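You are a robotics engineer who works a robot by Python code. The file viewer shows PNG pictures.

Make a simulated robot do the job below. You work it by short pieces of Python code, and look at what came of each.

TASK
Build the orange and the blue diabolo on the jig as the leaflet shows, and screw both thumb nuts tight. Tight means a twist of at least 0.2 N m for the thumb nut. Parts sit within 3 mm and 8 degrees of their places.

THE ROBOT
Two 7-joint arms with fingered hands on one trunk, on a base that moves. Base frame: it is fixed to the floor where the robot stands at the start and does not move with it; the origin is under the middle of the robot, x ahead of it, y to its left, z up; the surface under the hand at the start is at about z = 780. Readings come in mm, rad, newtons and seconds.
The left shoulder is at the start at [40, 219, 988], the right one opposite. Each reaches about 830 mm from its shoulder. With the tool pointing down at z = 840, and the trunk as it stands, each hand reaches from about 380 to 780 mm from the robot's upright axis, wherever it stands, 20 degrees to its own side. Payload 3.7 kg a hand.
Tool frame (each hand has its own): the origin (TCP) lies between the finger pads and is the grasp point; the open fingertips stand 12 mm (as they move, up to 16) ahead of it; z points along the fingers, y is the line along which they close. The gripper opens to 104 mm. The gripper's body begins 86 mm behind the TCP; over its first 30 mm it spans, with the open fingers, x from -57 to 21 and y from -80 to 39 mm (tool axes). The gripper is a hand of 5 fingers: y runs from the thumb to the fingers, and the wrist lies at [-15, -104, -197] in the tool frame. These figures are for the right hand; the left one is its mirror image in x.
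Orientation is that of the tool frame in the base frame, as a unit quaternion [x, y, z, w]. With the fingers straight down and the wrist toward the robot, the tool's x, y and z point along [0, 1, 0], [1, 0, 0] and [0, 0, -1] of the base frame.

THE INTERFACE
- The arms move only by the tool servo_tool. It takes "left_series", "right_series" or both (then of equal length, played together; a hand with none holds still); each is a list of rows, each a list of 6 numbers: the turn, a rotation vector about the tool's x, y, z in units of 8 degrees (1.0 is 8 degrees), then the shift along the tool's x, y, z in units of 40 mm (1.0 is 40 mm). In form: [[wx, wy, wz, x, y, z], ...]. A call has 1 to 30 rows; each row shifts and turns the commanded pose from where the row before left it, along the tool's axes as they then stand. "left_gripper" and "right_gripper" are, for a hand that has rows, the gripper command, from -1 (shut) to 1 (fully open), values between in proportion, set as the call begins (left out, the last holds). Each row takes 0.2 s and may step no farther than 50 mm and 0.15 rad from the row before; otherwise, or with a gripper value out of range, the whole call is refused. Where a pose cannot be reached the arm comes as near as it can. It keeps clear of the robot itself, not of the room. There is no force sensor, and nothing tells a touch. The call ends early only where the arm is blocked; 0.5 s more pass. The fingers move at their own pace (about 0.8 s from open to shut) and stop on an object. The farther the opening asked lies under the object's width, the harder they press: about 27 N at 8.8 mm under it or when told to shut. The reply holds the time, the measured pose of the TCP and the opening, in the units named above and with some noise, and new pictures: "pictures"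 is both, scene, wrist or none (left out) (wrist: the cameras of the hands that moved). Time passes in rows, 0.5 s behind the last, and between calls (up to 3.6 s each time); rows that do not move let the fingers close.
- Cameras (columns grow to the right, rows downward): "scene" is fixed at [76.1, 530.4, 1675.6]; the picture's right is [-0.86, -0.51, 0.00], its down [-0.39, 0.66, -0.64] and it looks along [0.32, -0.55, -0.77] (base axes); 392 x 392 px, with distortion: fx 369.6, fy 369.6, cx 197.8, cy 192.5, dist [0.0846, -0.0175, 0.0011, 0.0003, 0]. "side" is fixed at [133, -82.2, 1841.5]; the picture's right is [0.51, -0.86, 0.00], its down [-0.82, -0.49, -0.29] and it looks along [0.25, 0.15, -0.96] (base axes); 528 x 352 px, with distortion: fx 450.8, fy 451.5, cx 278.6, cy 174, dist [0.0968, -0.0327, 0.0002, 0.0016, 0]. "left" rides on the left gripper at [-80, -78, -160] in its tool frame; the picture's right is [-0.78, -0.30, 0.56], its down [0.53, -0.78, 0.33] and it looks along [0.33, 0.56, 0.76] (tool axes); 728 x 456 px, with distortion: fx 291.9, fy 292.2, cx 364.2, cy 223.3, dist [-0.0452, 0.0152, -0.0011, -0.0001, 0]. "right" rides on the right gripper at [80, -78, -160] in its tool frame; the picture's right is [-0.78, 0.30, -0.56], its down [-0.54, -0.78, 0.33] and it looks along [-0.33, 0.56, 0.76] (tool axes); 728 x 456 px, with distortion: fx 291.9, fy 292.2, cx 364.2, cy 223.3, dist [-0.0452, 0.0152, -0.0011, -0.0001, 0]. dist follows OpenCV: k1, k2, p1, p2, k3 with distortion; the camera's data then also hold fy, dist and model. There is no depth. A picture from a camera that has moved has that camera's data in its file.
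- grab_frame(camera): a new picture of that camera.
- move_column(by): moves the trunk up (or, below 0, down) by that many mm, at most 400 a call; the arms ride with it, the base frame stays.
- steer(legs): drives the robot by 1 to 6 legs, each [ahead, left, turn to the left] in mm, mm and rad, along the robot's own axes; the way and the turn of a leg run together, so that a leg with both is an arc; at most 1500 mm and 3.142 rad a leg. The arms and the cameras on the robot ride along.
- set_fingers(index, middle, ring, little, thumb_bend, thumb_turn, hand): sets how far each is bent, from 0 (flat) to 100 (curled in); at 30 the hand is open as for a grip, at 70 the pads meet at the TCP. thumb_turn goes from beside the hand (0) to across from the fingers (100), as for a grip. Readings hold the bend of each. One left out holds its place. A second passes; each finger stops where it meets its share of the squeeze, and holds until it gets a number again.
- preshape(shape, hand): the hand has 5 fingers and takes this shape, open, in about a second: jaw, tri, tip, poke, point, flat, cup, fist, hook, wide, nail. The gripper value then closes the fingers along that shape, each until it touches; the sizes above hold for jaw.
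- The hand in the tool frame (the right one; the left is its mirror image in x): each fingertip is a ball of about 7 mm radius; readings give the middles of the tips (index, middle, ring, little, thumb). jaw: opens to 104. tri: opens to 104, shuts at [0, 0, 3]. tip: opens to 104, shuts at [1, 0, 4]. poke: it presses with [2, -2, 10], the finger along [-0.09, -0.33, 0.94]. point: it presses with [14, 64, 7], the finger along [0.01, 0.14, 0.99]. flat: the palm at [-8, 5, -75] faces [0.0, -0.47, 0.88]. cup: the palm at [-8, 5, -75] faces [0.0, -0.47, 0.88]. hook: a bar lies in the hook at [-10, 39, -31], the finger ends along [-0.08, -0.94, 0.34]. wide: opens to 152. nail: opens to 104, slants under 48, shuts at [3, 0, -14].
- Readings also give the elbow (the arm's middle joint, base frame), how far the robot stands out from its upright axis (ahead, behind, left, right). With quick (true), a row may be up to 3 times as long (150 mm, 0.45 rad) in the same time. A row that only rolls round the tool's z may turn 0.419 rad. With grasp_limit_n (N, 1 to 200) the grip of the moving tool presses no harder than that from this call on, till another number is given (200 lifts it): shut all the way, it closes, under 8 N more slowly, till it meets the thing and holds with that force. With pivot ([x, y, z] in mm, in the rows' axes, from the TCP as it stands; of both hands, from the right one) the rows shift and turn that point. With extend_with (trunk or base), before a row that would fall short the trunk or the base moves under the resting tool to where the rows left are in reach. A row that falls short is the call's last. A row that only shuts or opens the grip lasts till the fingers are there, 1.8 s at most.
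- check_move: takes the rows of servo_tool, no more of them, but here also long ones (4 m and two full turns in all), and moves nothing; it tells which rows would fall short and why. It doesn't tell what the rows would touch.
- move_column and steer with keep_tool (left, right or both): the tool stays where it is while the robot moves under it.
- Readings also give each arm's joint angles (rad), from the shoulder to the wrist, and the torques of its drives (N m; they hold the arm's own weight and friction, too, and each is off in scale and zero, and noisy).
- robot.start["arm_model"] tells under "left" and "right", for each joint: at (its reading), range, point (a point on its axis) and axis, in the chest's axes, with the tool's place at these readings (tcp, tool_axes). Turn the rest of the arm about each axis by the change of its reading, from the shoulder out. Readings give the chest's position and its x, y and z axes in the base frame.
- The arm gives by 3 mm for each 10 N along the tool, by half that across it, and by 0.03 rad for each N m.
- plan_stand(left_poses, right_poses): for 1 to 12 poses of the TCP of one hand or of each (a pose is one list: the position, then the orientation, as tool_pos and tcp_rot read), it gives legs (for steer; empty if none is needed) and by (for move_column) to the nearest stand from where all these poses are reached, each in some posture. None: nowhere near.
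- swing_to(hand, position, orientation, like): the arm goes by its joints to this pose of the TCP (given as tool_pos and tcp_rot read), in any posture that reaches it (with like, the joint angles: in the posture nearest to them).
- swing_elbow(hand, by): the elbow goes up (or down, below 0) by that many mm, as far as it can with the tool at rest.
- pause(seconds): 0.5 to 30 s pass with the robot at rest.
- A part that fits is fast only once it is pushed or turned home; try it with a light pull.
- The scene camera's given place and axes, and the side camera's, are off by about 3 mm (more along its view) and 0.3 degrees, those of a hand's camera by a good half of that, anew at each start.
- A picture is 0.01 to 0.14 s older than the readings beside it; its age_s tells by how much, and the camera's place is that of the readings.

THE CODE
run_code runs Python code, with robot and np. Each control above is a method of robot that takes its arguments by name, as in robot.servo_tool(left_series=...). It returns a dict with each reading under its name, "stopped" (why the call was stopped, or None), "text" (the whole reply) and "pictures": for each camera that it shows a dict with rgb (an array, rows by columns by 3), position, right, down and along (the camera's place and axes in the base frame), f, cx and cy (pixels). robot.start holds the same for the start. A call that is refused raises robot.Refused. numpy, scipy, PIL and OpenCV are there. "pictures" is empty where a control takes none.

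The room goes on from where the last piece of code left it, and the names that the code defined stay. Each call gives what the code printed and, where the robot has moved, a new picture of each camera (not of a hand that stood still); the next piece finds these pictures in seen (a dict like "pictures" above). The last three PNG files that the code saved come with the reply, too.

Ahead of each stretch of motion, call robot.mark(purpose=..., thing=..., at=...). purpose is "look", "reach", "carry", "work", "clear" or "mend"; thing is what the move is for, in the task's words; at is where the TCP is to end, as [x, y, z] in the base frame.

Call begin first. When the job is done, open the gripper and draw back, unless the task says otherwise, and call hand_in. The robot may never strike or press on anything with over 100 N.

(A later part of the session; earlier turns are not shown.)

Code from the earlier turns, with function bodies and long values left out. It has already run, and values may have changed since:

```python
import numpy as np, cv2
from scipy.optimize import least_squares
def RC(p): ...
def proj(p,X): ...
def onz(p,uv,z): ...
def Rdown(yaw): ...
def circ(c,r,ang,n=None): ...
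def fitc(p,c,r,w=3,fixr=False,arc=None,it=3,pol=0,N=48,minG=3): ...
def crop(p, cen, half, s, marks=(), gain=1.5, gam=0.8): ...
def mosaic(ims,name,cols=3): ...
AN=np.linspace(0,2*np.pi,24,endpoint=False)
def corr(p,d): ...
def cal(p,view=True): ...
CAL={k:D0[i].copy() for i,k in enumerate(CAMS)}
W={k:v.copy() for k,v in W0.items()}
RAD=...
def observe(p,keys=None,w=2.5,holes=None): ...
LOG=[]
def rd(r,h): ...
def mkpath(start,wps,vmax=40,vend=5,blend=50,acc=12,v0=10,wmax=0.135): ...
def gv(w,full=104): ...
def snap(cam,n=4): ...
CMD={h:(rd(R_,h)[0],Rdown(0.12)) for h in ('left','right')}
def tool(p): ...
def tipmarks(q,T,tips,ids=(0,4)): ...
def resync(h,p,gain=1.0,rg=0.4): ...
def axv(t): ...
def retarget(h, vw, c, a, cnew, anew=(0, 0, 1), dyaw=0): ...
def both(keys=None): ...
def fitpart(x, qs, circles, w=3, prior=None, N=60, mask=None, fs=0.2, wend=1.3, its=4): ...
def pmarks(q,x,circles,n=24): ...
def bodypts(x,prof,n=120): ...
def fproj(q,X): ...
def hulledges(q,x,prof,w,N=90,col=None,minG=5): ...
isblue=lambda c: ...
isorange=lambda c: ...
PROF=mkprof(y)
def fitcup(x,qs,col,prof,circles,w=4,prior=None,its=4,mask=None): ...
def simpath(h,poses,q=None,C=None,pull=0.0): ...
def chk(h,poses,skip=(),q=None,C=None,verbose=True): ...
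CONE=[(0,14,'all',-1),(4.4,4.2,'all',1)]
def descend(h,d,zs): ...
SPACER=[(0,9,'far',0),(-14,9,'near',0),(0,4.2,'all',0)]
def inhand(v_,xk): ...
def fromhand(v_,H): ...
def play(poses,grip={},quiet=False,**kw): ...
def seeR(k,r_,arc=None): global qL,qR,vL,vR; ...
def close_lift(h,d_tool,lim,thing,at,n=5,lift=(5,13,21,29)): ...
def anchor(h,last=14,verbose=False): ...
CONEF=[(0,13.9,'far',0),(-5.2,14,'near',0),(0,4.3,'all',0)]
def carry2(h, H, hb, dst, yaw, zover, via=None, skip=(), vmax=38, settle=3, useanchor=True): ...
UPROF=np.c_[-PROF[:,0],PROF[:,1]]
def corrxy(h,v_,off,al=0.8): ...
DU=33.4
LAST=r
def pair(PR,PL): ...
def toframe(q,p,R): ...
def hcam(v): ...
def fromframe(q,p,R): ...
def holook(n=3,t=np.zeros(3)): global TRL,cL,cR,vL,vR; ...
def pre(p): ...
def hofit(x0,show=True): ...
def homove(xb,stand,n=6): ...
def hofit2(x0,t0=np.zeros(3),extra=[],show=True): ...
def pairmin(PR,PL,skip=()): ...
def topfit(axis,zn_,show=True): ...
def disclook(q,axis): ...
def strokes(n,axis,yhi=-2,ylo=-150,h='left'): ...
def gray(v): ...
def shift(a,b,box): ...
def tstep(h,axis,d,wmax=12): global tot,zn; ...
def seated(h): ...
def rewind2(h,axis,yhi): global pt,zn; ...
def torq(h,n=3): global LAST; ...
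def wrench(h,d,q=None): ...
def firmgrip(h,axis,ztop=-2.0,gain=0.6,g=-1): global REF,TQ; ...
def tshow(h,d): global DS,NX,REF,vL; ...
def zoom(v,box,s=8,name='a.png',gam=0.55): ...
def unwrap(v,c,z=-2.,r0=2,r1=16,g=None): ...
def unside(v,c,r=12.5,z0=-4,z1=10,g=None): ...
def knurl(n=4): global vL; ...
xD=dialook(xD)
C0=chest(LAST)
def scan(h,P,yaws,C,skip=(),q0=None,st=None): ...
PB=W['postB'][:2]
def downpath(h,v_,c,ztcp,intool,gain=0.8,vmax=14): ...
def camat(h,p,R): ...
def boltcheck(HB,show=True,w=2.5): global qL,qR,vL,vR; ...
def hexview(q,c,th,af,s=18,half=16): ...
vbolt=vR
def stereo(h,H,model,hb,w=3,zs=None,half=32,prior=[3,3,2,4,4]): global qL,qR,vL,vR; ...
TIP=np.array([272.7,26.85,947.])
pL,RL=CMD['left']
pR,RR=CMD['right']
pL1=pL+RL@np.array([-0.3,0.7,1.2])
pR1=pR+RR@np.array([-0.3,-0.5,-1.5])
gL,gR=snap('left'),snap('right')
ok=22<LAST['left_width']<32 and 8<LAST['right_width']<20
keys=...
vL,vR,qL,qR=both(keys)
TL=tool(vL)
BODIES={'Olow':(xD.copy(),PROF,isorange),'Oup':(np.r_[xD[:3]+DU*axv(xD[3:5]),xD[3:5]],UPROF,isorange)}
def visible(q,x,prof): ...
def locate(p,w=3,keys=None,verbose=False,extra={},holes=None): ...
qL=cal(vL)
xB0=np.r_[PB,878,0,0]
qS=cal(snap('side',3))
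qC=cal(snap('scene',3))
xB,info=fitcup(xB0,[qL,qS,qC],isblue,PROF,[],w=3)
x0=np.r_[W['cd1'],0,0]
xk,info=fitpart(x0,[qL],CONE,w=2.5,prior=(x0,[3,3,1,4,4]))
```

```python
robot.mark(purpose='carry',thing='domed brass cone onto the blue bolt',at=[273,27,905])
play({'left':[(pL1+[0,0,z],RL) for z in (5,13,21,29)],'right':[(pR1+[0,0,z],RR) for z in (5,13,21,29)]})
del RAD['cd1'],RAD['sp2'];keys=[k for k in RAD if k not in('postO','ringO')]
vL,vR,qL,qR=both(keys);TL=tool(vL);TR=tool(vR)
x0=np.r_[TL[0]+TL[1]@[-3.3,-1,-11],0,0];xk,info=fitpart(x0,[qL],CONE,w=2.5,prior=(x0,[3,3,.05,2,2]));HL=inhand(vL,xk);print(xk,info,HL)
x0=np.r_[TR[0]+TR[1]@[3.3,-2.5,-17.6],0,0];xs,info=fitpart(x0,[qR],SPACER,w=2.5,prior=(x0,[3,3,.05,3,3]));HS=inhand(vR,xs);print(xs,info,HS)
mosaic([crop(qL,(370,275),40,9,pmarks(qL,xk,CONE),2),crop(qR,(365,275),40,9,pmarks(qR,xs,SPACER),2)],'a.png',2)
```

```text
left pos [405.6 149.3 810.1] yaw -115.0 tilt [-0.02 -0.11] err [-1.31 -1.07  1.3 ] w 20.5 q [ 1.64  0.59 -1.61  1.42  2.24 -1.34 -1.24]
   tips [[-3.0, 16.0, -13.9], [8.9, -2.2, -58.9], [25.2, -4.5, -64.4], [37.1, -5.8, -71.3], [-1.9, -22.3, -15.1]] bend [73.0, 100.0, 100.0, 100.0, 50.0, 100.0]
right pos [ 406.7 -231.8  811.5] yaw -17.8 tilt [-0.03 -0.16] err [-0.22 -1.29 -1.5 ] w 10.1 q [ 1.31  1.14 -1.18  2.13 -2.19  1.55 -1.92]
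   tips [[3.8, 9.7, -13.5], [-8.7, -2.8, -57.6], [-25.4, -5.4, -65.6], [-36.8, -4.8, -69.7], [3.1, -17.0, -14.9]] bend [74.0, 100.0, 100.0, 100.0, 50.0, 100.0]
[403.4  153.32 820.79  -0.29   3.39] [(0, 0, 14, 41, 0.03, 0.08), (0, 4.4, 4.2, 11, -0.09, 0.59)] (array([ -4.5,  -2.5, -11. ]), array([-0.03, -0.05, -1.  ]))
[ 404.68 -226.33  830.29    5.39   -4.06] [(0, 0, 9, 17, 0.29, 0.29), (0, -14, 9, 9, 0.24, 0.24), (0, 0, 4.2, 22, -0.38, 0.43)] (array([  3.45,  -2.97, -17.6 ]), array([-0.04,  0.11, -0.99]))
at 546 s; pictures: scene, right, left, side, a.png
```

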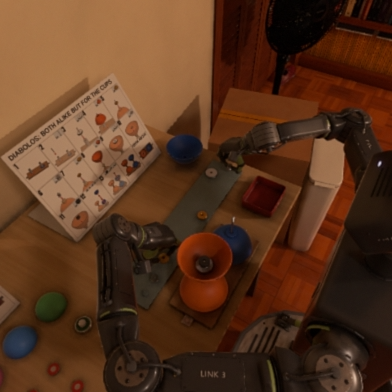

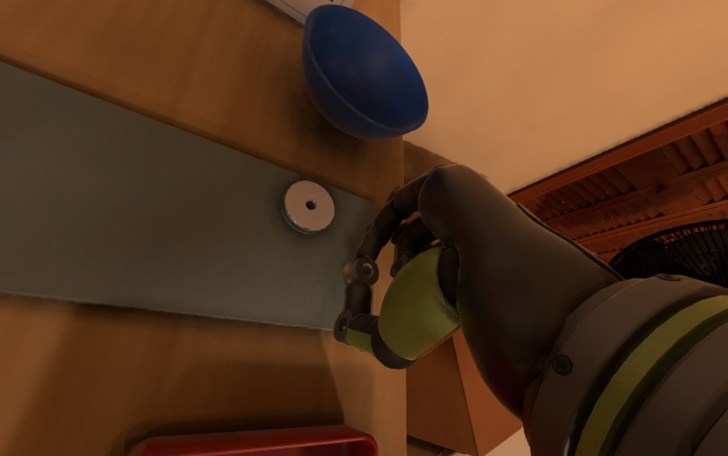

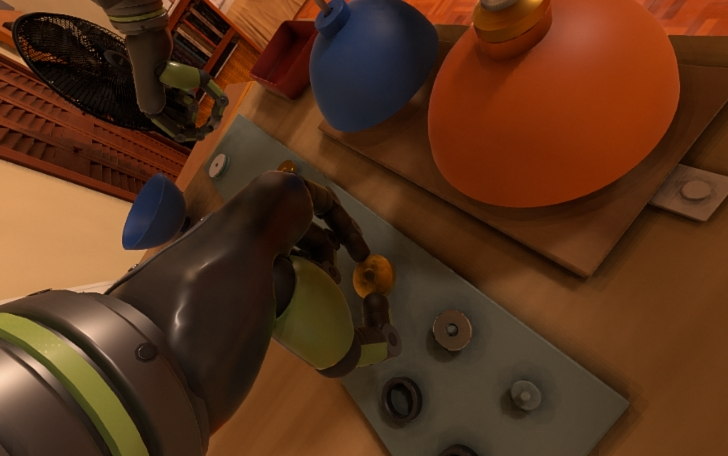

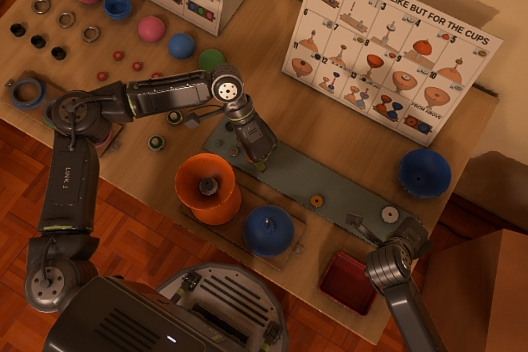

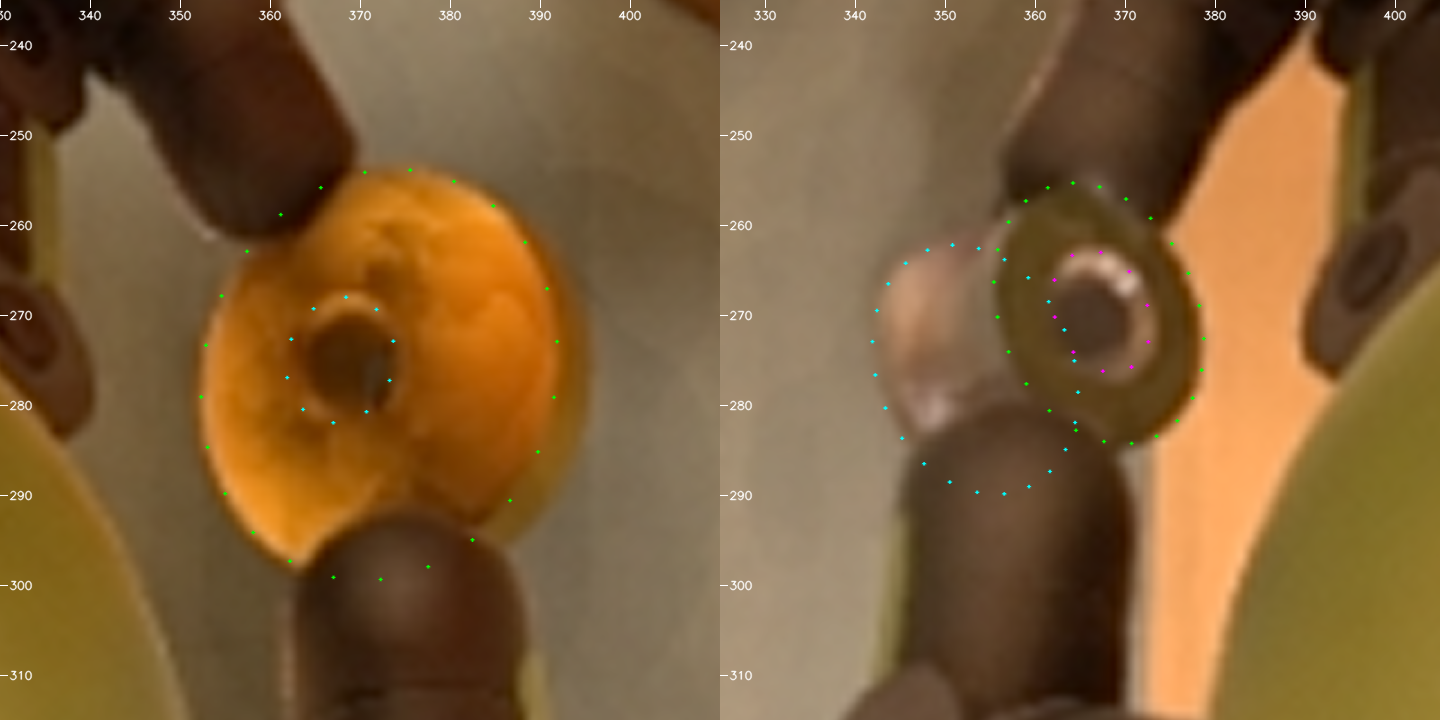

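```python
BODIES['Blow']=(np.array([272.75,27.1,878.1,0,0]),PROF,isblue)
HL=(HL[0],(HL[1]*0.6+0.4*np.array([0,0,-1.]))/np.linalg.norm(HL[1]*0.6+0.4*np.array([0,0,-1.])))
p0,R0_=CMD['left']
pl,w_=carry2('left',HL,5.4,TIP+[0,0,5],-48,972,via=[(np.r_[p0[:2]+[4,-6],965],-108,55),([365,60,975],-66,45)],vmax=32,settle=2)
CMD['right']=anchor('right')
pr=mkpath(CMD['right'],[(CMD['right'][0]+[-10,20,100],0,50),([345,-115,950],45)],vmax=24,wmax=.11)
n=max(len(pl),len(pr));pr=pr+[pr[-1]]*(n-len(pr));pl=pl+[pl[-1]]*(n-len(pl))
d,st=pairmin(pr,pl);assert d>18 and st<.15
play({'left':pl,'right':pr})
xk,b=stereo('left',HL,CONE,5.4,zs=np.arange(888,930,2.),half=28)
```

```text
left rows 18 ikerr 0.0 margin 0.42 {'B': (33, 17, 43), 'O': (35, 11, 40), 'arm': (94,), 'table': (118, 0, 4)}
rows 18 arms 71 R 74 blUp L 33 B margins 0.16 0.42 ik 0.0 steps [0.1  0.13]
left pos [275.1  28.8 946.5] yaw -47.9 tilt [-1.93  0.86] err [-2.24  0.67  0.25] w 19.8 q [ 2.44  0.43 -1.88  2.1   1.87 -0.83  0.83]
   tips [[-2.5, 15.3, -12.9], [8.9, -2.2, -58.9], [25.4, -4.2, -66.0], [37.1, -5.8, -71.3], [-1.5, -21.3, -13.2]] bend [73.0, 100.0, 100.0, 100.0, 50.0, 100.0]
right pos [ 346.  -115.6  951.8] yaw 44.8 tilt [0.24 0.27] err [ 1.  -0.6  1.8] w 10.1 q [ 1.53  1.   -0.92  2.06 -1.48  1.5  -2.84]
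   tips [[3.8, 9.7, -13.5], [-8.7, -2.8, -57.6], [-25.4, -5.4, -65.6], [-38.0, -4.8, -70.9], [3.1, -17.0, -14.9]] bend [74.0, 100.0, 100.0, 100.0, 50.0, 100.0]
['w4', 'cf2', 'sw2'] ['nut1'] tcp [275.87  28.8  946.95] cmd [277.34  28.13 946.25]
[271.07  27.59 957.44  -4.36   0.05] [(0, 0, 14, 37, -0.05, 0.47), (0, 4.4, 4.2, 14, -0.12, 0.3), (1, 0, 14, 36, -0.03, 0.22), (1, 4.4, 4.2, 2, -0.06, 1.1)] 
bottom [271.48  27.58 952.06] tip [272.7   26.85 947.  ] off [-1.22  0.73  5.06]
bolt (array([272.6,  26.8,   0. ]), np.float64(2.8792459261441508), [21, 20, 20, 18], np.float64(0.1277252215052796)) off from bolt [-1.12  0.79]
in hand (array([ -4.53,  -2.67, -10.35]), array([-0.07, -0.09, -0.99]))
at 550 s; pictures: scene, right, left, side, a.png
```

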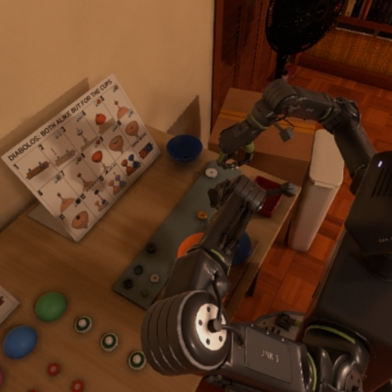

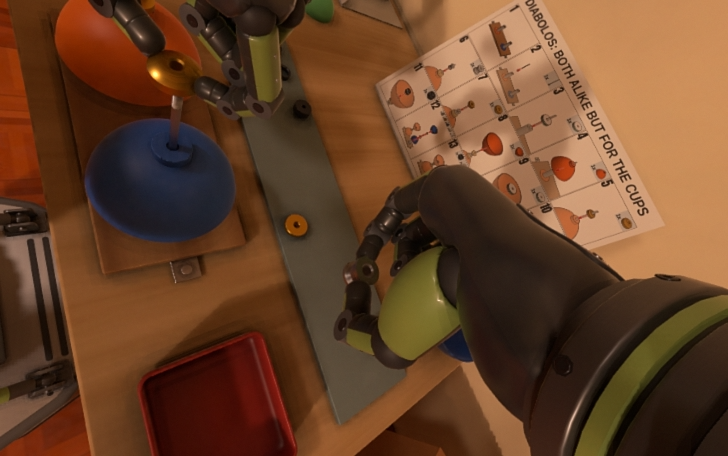

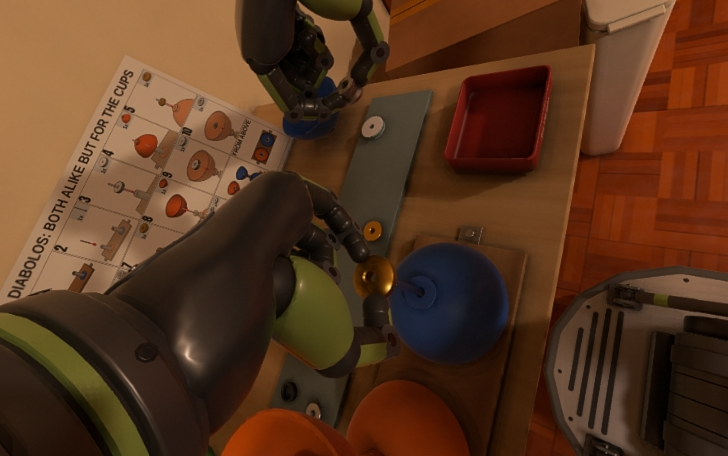

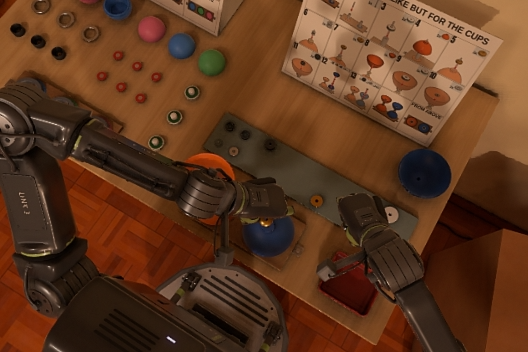

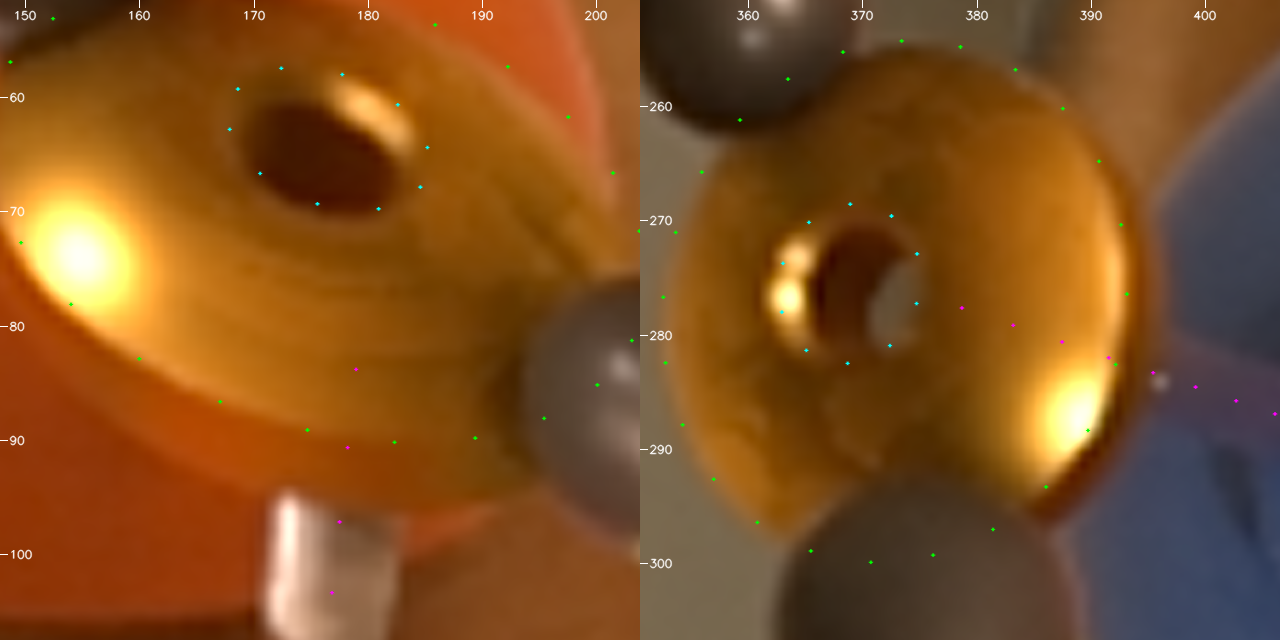

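```python
HL=inhand(vL,xk)
resync('left',vL,0.5,0.0)
p1,R1=retarget('left',vL,b,axv(xk[3:5]*0.8),np.r_[272.62,26.82,b[2]])
print(p1-CMD['left'][0])
play({'left':[(p1-[0,0,z],R1) for z in (0.5,2.2,4.5,7,10,13.5,17.5)]})
xk,b=stereo('left',HL,CONE[:1],5.4,zs=np.arange(888,915,2.),half=28)
```

```text
[ 0.82 -0.76 -0.26]
left pos [276.8  25.4 929.4] yaw -48.2 tilt [-5.28  0.67] err [-0.63 -2.31  0.56] w 19.8 q [ 2.4   0.42 -1.9   2.09  1.89 -0.81  0.82]
   tips [[-2.5, 15.3, -12.9], [8.9, -2.2, -58.9], [25.4, -4.2, -66.0], [37.1, -5.8, -71.3], [-1.5, -21.3, -13.2]] bend [73.0, 100.0, 100.0, 100.0, 50.0, 100.0]
['w4'] ['nut1'] tcp [277.51  26.35 929.69] cmd [277.43  27.71 928.84]
[272.95  25.43 940.74   1.37  -1.3 ] [(0, 0, 14, 38, -0.0, 0.22), (1, 0, 14, 32, -0.11, 0.22)] 
bottom [272.83  25.55 935.34] tip [272.7   26.85 947.  ] off [  0.13  -1.3  -11.66]
bolt (array([272.61,  26.19,   0.  ]), np.float64(2.8501314367591695), [14, 13, 12, 13], np.float64(0.15230771825772724)) off from bolt [ 0.21 -0.64]
in hand (array([ -4.65,  -3.16, -10.58]), array([-0.06, -0.04, -1.  ]))
at 551 s; pictures: scene, left, side, a.png
```

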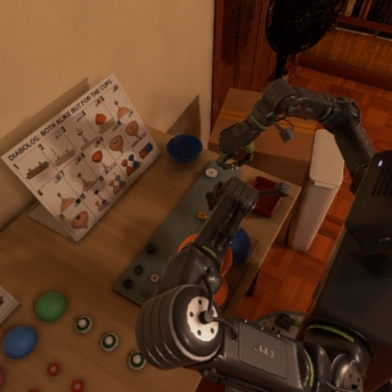

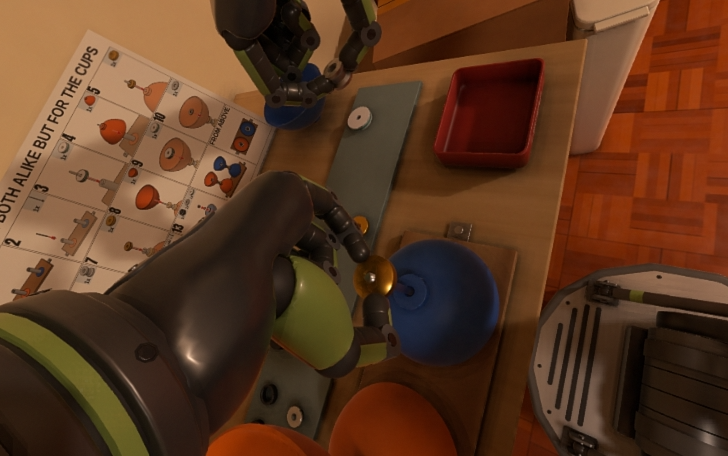

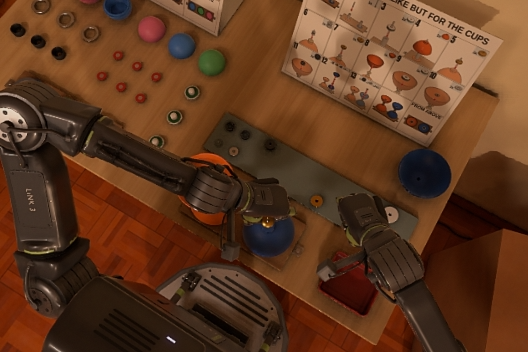

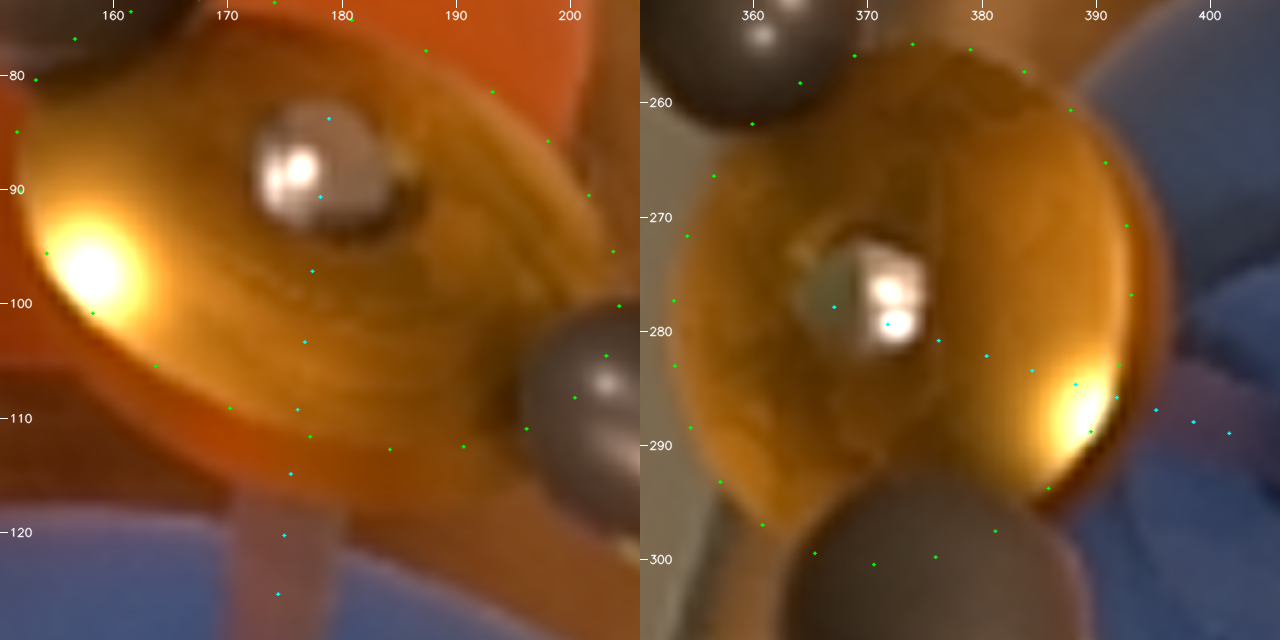

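```python
x0=fromhand(vR,HS);xs,info=fitpart(x0,[qR,qL],SPACER,w=2,prior=(x0,[1.5,1.5,1.5,3,3]));print(xs,info,inhand(vR,xs))
mosaic([crop(q,proj(q,xs[:3]-[0,0,7])[0],24,14,pmarks(q,xs,SPACER),2) for q in(qR,qL)],'a.png')
for P,y in (((385,150,1005),-55),((390,140,1000),-65),((395,130,1000),-70),((380,120,1000),-60)):
    q=camat('left',np.array(P,float),Rdown(y));print(P,y,q['position'].round(),proj(q,[np.r_[PB,880],np.r_[PB,947],np.r_[PB,975],np.r_[PB,1010],W['cf2']]).round().tolist(),scan('left',np.array(P,float),(y,),C0))
```

```text
[ 341.12 -114.08  969.62    5.41   -0.5 ] [(0, 0, 9, 14, 0.63, 0.63), (0, -14, 9, 7, -0.05, 0.2), (0, 0, 4.2, 19, -0.03, 0.33), (1, 0, 9, 14, -0.04, 0.06), (1, -14, 9, 16, 0.29, 0.29), (1, 0, 4.2, 23, -0.01, 0.08)] (array([  3.95,  -3.4 , -18.13]), array([-0.07,  0.07, -1.  ]))
(385, 150, 1005) -55 [ 278.  167. 1165.] [[582.0, 181.0], [584.0, 139.0], [585.0, 114.0], [586.0, 73.0], [473.0, 175.0]] -55: mg0.74 O62
(390, 140, 1000) -65 [ 287.  176. 1160.] [[560.0, 171.0], [556.0, 128.0], [554.0, 103.0], [550.0, 63.0], [453.0, 184.0]] -65: mg0.74 O62
(395, 130, 1000) -70 [ 296.  174. 1160.] [[554.0, 172.0], [549.0, 130.0], [546.0, 105.0], [541.0, 66.0], [447.0, 192.0]] -70: mg0.71 O66
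(380, 120, 1000) -60 [ 274.  146. 1160.] [[563.0, 202.0], [561.0, 164.0], [559.0, 142.0], [556.0, 105.0], [457.0, 196.0]] -60: mg0.77 O56
at 551 s; pictures: a.png
```

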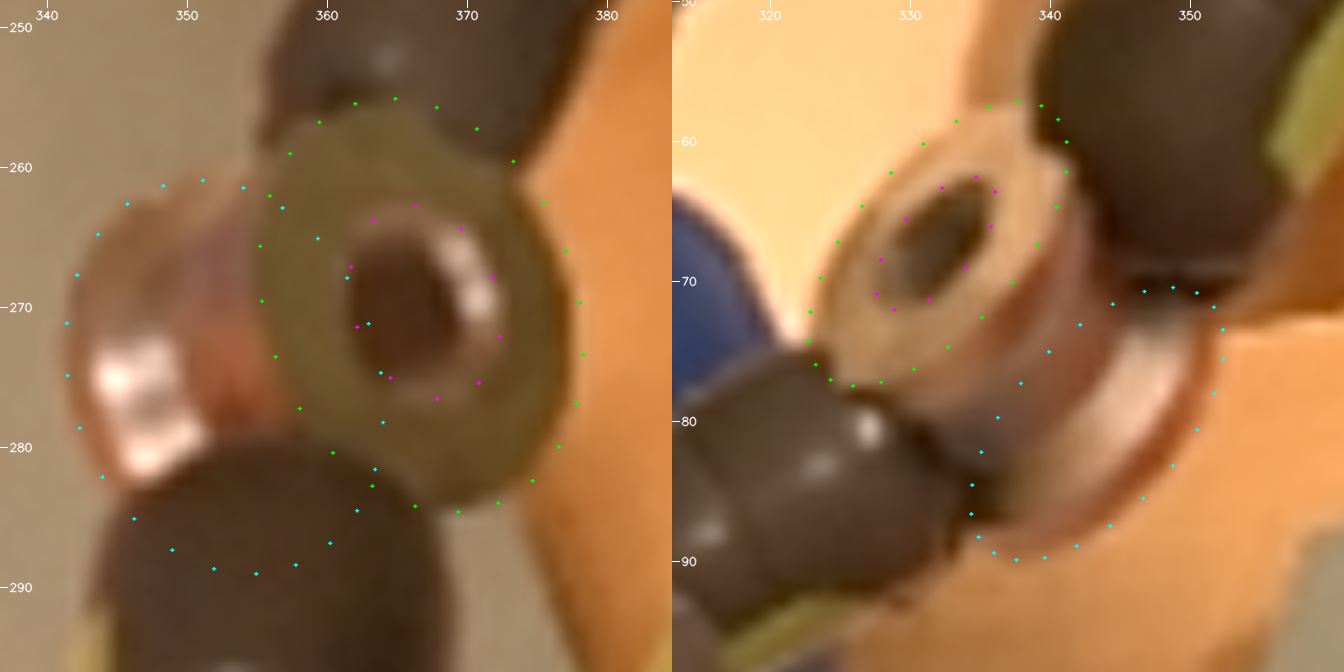

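```python
HS=inhand(vR,xs)
p0,Rl=CMD['left'];p1=p0+[0.1,0.3,904-tool(vL)[0][2]]
play({'left':mkpath((p0,Rl),[(p1,Rl)],vmax=10,v0=5,vend=5)},quiet=True)
LOBS=(np.array([392,140,1000.]),-64)
pl=[(p1,Rl)]*2+mkpath((p1,Rl),[(p1+[0,0,70],Rl,18),([365,70,998],-58,40),LOBS],vmax=34)
pr,w_=carry2('right',HS,14,TIP+[0,0,5],28,972,via=[([325,-75,972],40,40)],vmax=24,settle=2)
pr=[CMD['right']]*5+pr
n=max(len(pl),len(pr));pr=pr+[pr[-1]]*(n-len(pr));pl=pl+[pl[-1]]*(n-len(pl))
d,st=pairmin(pr,pl,skip=('B',));assert d>20 and st<.15
robot.mark(purpose='carry',thing='spacer onto the blue bolt',at=[273,24,905])
play({'left':pl,'right':pr},{'left':gv(42)})
xk,b=stereo('right',HS,SPACER,14,w=2,zs=np.arange(896,935,2.),half=28,prior=[1.5,1.5,1,3,3])
```

```text
right rows 11 ikerr 0.0 margin 0.20 {'arm': (-30,), 'B': (36, 10, 43), 'O': (68, 10, 37), 'table': (108, 0, 7)}
rows 16 arms 52 R 68 O L 31 O margins 0.16 0.39 ik 0.0 steps [0.05 0.06]
left pos [ 392.1  137.8 1000.2] yaw -64.0 tilt [ 0.03 -0.11] err [ 0.1 -2.2  0.2] w 43.0 q [ 2.19  0.69 -1.73  1.67  2.15 -1.12 -0.13]
   tips [[-2.4, 27.7, -14.6], [8.6, -4.6, -47.4], [25.1, -6.5, -55.5], [36.1, -7.8, -62.7], [-1.0, -30.5, -14.9]] bend [63.0, 93.0, 95.0, 96.0, 41.0, 100.0]
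right pos [278.8  24.5 948.9] yaw 28.2 tilt [ 5.48 -1.55] err [-0.42  0.13  0.43] w 9.4 q [ 1.79  0.54 -1.13  2.33 -1.76  1.71 -1.9 ]
   tips [[5.4, 9.2, -13.5], [-8.7, -2.8, -57.6], [-25.4, -5.4, -65.6], [-38.0, -4.8, -70.9], [4.5, -16.5, -15.0]] bend [74.0, 100.0, 100.0, 100.0, 50.0, 100.0]
['w4', 'cf2', 'nut1'] ['nut1'] tcp [279.92  24.64 947.5 ] cmd [279.22  24.37 948.47]
[273.57  26.12 963.97  -1.39  -0.82] [(0, 0, 9, 14, 0.43, 0.59), (0, -14, 9, 7, -0.38, 0.38), (0, 0, 4.2, 16, -0.15, 0.2), (1, 0, 9, 14, -0.14, 0.35), (1, -14, 9, 11, 0.01, 0.1), (1, 0, 4.2, 13, -0.09, 0.39)] 
bottom [273.91  26.32 949.98] tip [272.7   26.85 947.  ] off [ 1.21 -0.53  2.98]
bolt (array([273.01,  26.71,   0.  ]), np.float64(2.8972854131347336), [14, 17, 20, 18], np.float64(0.20249477320051662)) off from bolt [ 0.9  -0.39]
in hand (array([  3.12,  -3.72, -17.04]), array([-0.07,  0.04, -1.  ]))
at 557 s; pictures: scene, right, left, side, a.png
```

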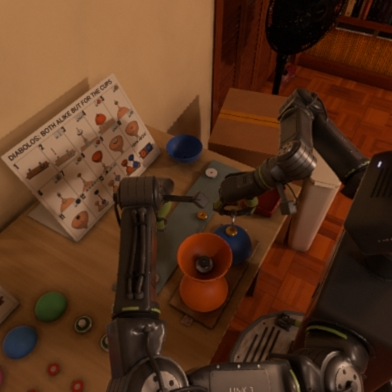

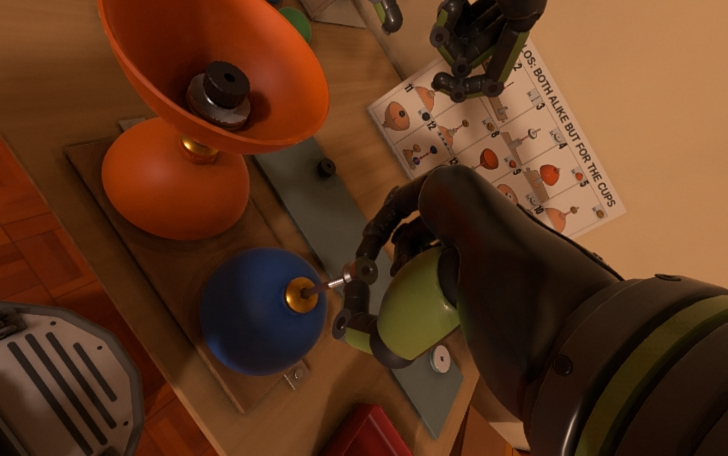

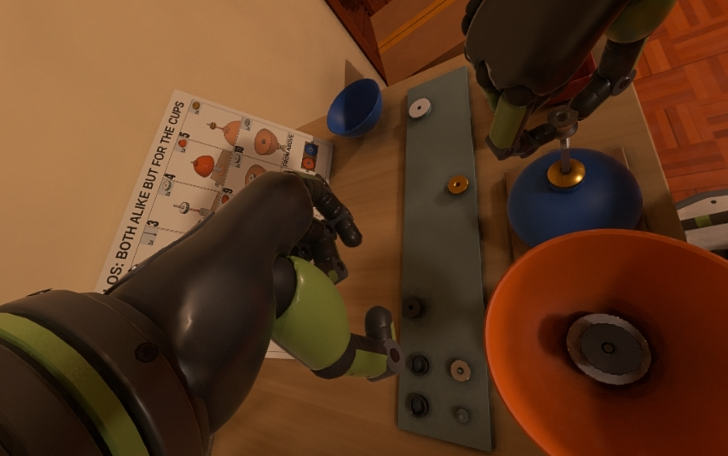

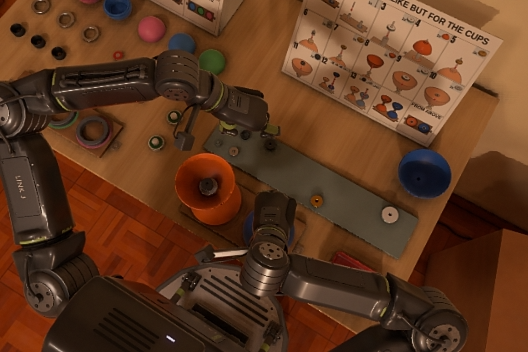

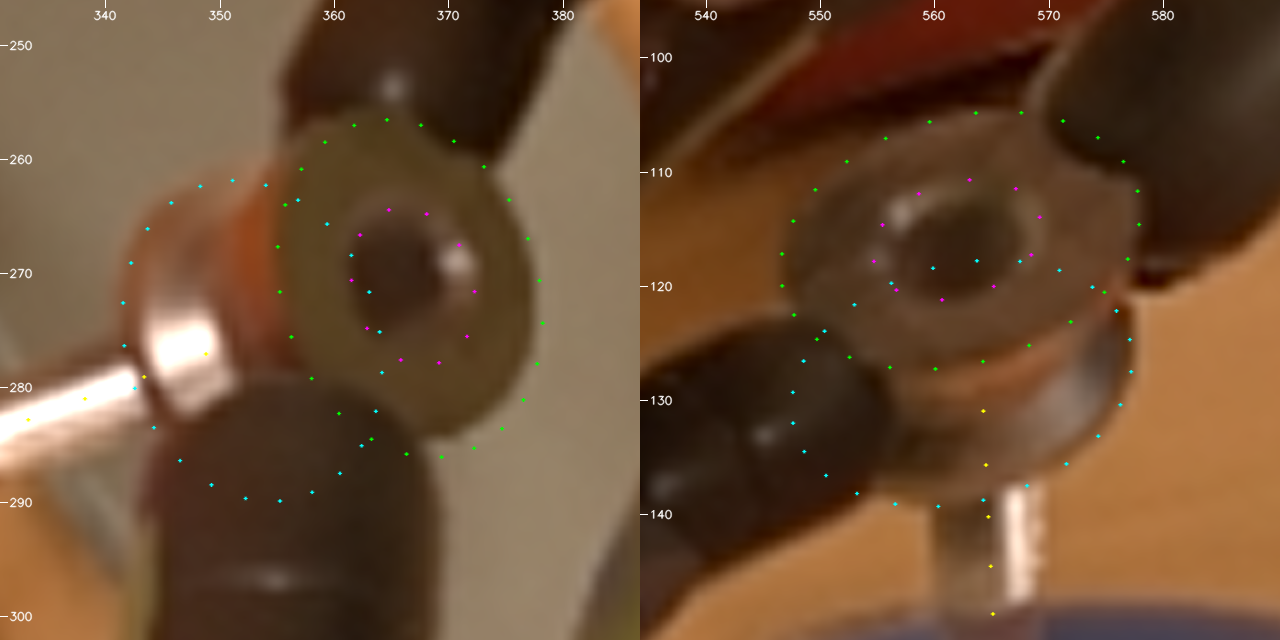

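```python
HS=inhand(vR,xk)
d=corrxy('right',vR,[1.2,-0.3],0.5);print(d)
descend('right',d,(0.2,1.5,3.6,6,9,12.5,16.5,21))
xk,b=stereo('right',HS,SPACER[:2],14,w=2,zs=np.arange(896,915,2.),half=28,prior=[1.5,1.5,1,3,3])
```

```text
[-0.85  0.44]
right pos [278.   24.4 926.4] yaw 28.2 tilt [ 5.48 -1.55] err [-0.37 -0.41 -1.07] w 9.3 q [ 1.75  0.55 -1.16  2.37 -1.82  1.69 -1.88]
   tips [[3.3, 8.7, -13.2], [-8.7, -2.8, -57.6], [-25.4, -5.4, -65.6], [-38.0, -4.8, -70.9], [2.9, -18.5, -13.9]] bend [75.0, 100.0, 100.0, 100.0, 50.0, 100.0]
['w4', 'cf2', 'nut1'] ['nut1'] tcp [279.21  24.49 927.55] cmd [278.37  24.81 927.47]
[272.92  26.18 944.64  -1.24   2.65] [(0, 0, 9, 14, 0.11, 0.15), (0, -14, 9, 4, -0.2, 0.33), (1, 0, 9, 16, -0.15, 0.21), (1, -14, 9, 10, 0.03, 0.07)] 
bottom [273.22  25.54 930.66] tip [272.7   26.85 947.  ] off [  0.52  -1.31 -16.34]
bolt (array([273.13,  26.63,   0.  ]), np.float64(2.83319339711014), [10, 10, 10, 10], np.float64(0.1616037658247464)) off from bolt [ 0.09 -1.1 ]
in hand (array([  3.26,  -3.51, -17.66]), array([-0.02,  0.07, -1.  ]))
at 559 s; pictures: scene, right, side, a.png
```

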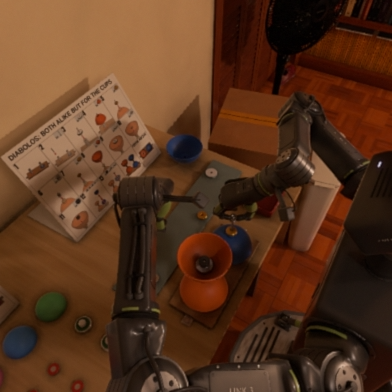

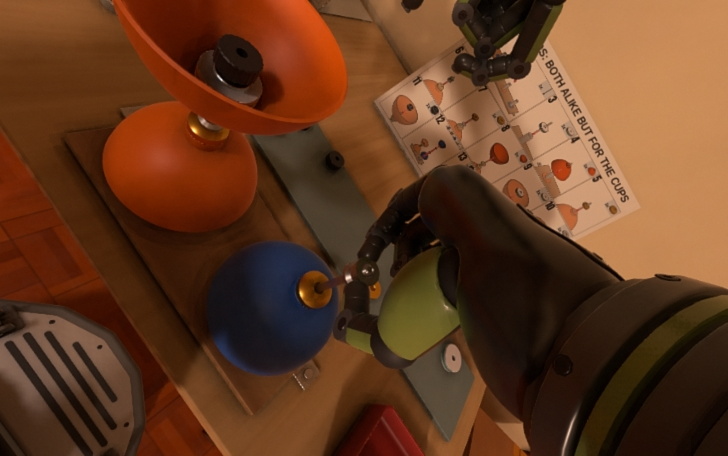

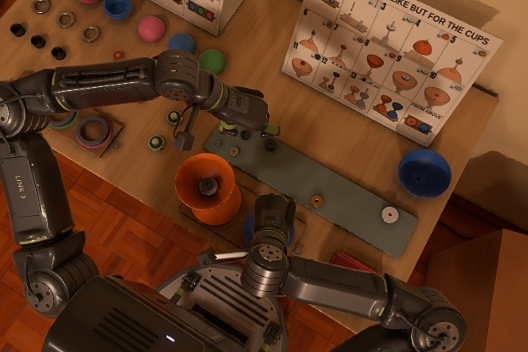

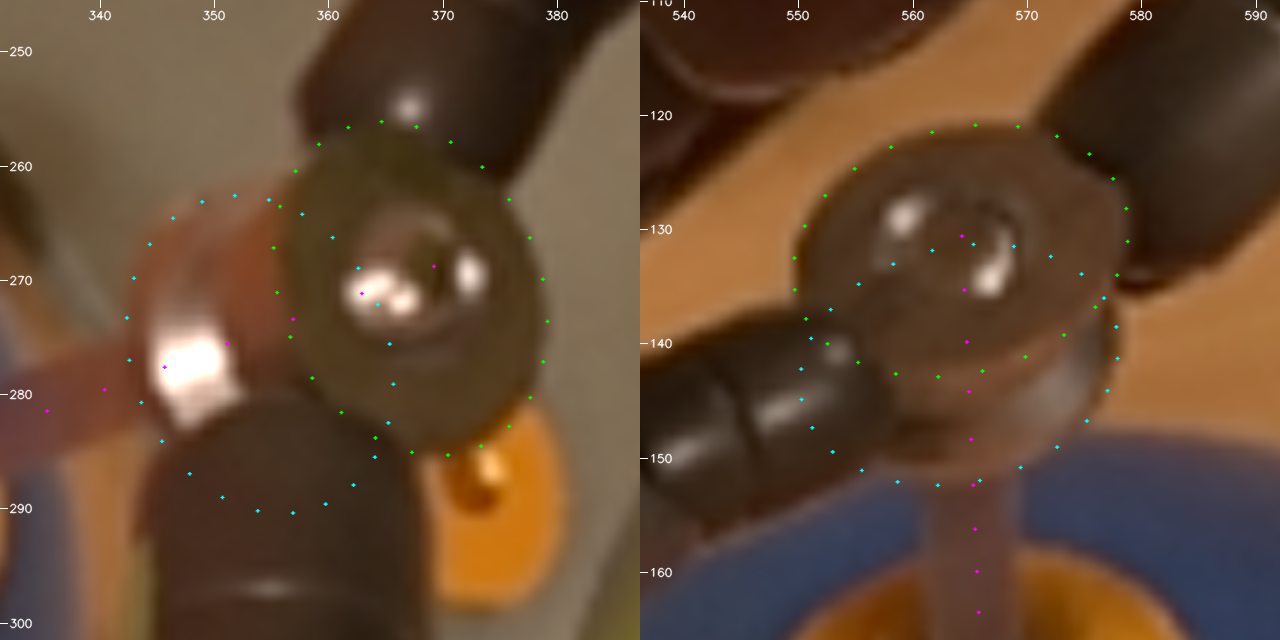

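```python
CMD['right']=anchor('right')
P=np.r_[W['cf2'][:2],816]-Rdown(48)@[2.6,0,0]
p0,Rr=CMD['right'];p1=p0+[0,0.4,903-p0[2]]
down=mkpath((p0,Rr),[(p1,Rr)],vmax=10,v0=5,vend=5)
ps=[(p1,Rr)]*2+mkpath((p1,Rr),[(p1+[0,0,66],Rr,16),(np.r_[P[:2]+[-4,-4],965],48,60),(P,48)],vmax=36,vend=3)
w_,sim=chk('right',ps[5:],q=simpath('right',down+ps[:5])[-1][0]);print([p[0].round().tolist() for p in ps[:8]])
assert min(v[0] for v in w_.values())>15
play({'right':down},quiet=True)
robot.mark(purpose='reach',thing='flat-topped brass cone for the blue diabolo',at=[395,-35,781])
play({'right':ps},{'right':gv(38)})
f=seeR('cf2',14)
TR=tool(vR)
mosaic([crop(qL,proj(qL,np.r_[TIP[:2],905])[0],45,8,[proj(qL,TIP),proj(qL,circ(np.r_[TIP[:2],902.8],9,AN))],1.6),crop(qR,(355,275),60,6,tipmarks(qR,TR,vR['tips'])+[proj(qR,circ(f[0],14,AN))],1.8)],'a.png')
```

```text
right rows 9 ikerr 0.0 margin 0.18 {'B': (44, 8, 44), 'table': (61, 8, 7), 'arm': (70,), 'O': (109, 0, 37)}
[[278.0, 25.0, 903.0], [278.0, 25.0, 903.0], [278.0, 25.0, 919.0], [278.0, 25.0, 945.0], [294.0, 17.0, 968.0], [324.0, -1.0, 967.0], [355.0, -18.0, 965.0], [382.0, -32.0, 948.0]]
right pos [395.5 -33.6 814.8] yaw 47.9 tilt [-0.11  0.04] err [-1.37  0.97 -1.2 ] w 38.1 q [ 1.31  0.8  -1.15  2.   -1.84  1.24 -2.82]
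   tips [[1.8, 27.2, -13.1], [-9.7, -3.9, -46.9], [-24.8, -6.3, -56.2], [-36.6, -8.3, -61.9], [0.6, -26.7, -15.3]] bend [65.0, 93.0, 95.0, 96.0, 45.0, 100.0]
['nut1'] [396.33 -33.04 816.61] (array([394.54, -33.07, 797.37]), np.float64(14.057583712805519), np.float64(0.2164513864570307), 46) [ 1.32 -1.21 19.24]
at 564 s; pictures: scene, right, side, a.png
```

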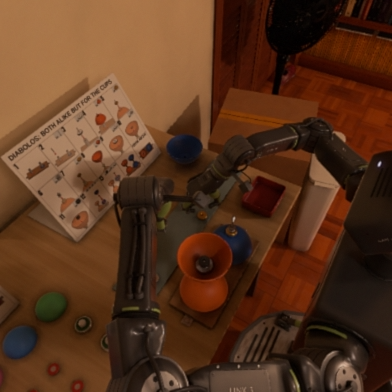

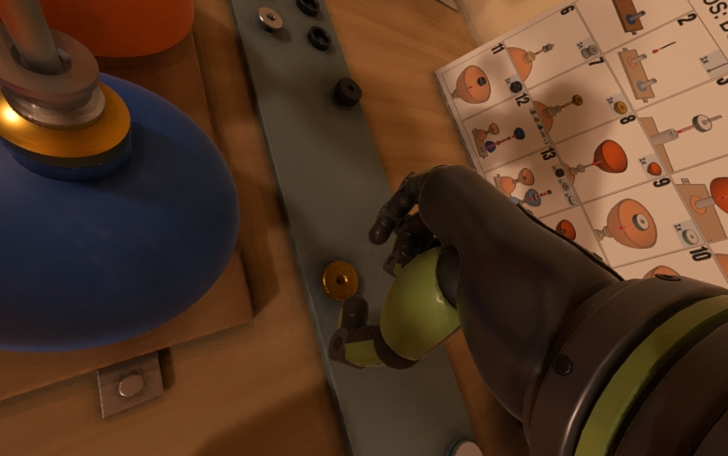

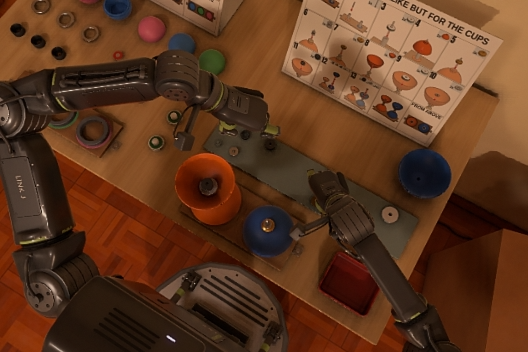

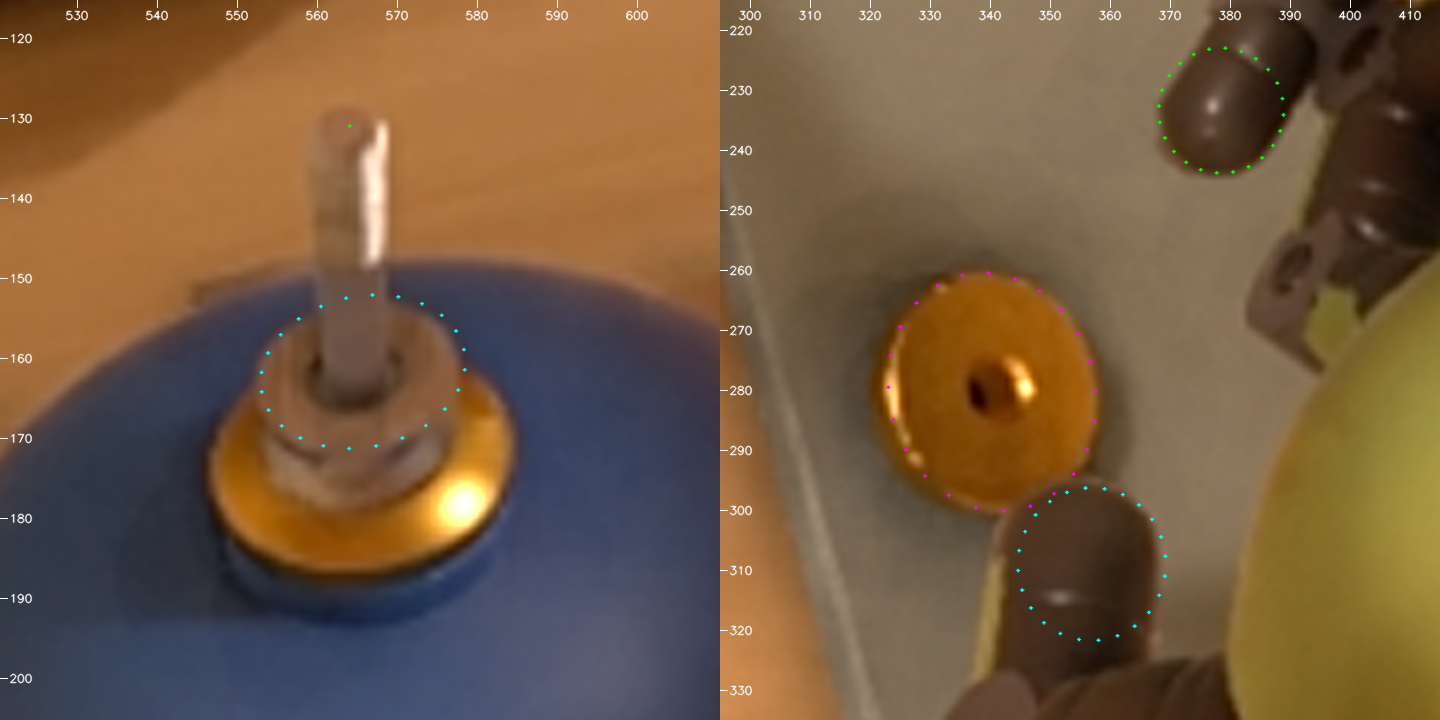

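```python
play({'right':downpath('right',vR,f[0],781.8,[2.6,-0.4],gain=0.6,vmax=12)},{'right':gv(36)})
vR=snap('right');locate(vR,keys=keys,verbose=True);qR=cal(vR);T=tool(vR);f=fitc(qR,W['cf2'],14,2.5,fixr=True);ct=T[1].T@(f[0]-T[0]);print(T[0],f,ct)
im0=crop(qR,(365,275),45,6.66,[proj(qR,circ(f[0],14,AN))],1.8)
d=np.r_[0.6*(ct[:2]-[2.6,-0.4]),np.clip(ct[2]+15.8,-1.5,1.5)*0.6];print(d)
assert np.linalg.norm(d)<3
vg=close_lift('right',d,5,'flat-topped brass cone onto the blue bolt',[273,24,912])
del RAD['cf2'];keys=[k for k in RAD if k not in('postO','ringO')]
vL,vR,qL,qR=both(keys);TR=tool(vR)
x0=np.r_[TR[0]+TR[1]@[2.8,-1.5,-15.5],0,0];xk,info=fitpart(x0,[qR,qL],CONEF,w=2.5,prior=(x0,[2,2,1,3,3]));HF=inhand(vR,xk);print(xk,info,HF)
mosaic([im0,crop(qR,(365,275),45,6.66,pmarks(qR,xk,CONEF),1.8),crop(qL,proj(qL,xk[:3])[0],25,12,pmarks(qL,xk,CONEF),1.8)],'a.png')
```

```text
right pos [397.  -35.7 781.4] yaw 47.9 tilt [-0.11  0.04] err [ 0.26 -1.19 -0.4 ] w 36.3 q [ 1.24  0.81 -1.19  2.   -1.91  1.17 -2.83]
   tips [[2.5, 25.5, -14.0], [-9.7, -3.9, -46.9], [-25.5, -7.2, -54.9], [-37.0, -8.3, -61.9], [1.6, -25.7, -15.7]] bend [67.0, 93.0, 95.0, 96.0, 46.0, 100.0]
locate right [ 1.32 -0.37  0.98 -0.29  2.94 -1.82] {'cf2': 0.06, 'nut1': 0.17} {'Blow': (12, -0.21)}
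[398.65 -34.45 782.21] (array([395.22, -32.9 , 797.37]), 14, np.float64(0.33581035321572045), 45) [  3.56  -1.14 -15.17]
[ 0.58 -0.44  0.38]
right pos [396.5 -34.7 783.4] yaw 47.9 tilt [-0.11  0.04] err [ 0.49 -0.25  1.98] w 21.5 q [ 1.24  0.81 -1.19  2.   -1.91  1.17 -2.83]
   tips [[3.6, 18.7, -12.8], [-8.9, -3.0, -56.9], [-25.0, -6.7, -63.3], [-36.6, -7.1, -68.4], [2.7, -20.1, -14.7]] bend [72.0, 99.0, 100.0, 100.0, 50.0, 100.0]
right pos [396.1 -36.5 809.6] yaw 47.9 tilt [-0.07  0.15] err [ 0.09 -2.05 -0.82] w 21.3 q [ 1.3   0.81 -1.16  2.01 -1.85  1.22 -2.83]
   tips [[3.6, 18.7, -12.8], [-9.0, -1.9, -56.6], [-25.6, -5.7, -63.8], [-35.9, -5.8, -68.9], [1.6, -20.2, -14.8]] bend [72.0, 99.0, 100.0, 100.0, 50.0, 100.0]
[394.19 -33.63 824.76   8.88  -3.53] [(0, 0, 13.9, 19, 0.01, 0.11), (0, -5.2, 14, 9, 0.17, 0.27), (0, 0, 4.3, 19, 0.11, 0.51), (1, 0, 13.9, 23, 0.01, 0.14), (1, -5.2, 14, 19, 0.68, 1.04), (1, 0, 4.3, 18, 0.29, 0.29)] (array([  2.08,  -0.47, -15.19]), array([-0.16,  0.06, -0.99]))
at 569 s; pictures: scene, right, side, a.png
```

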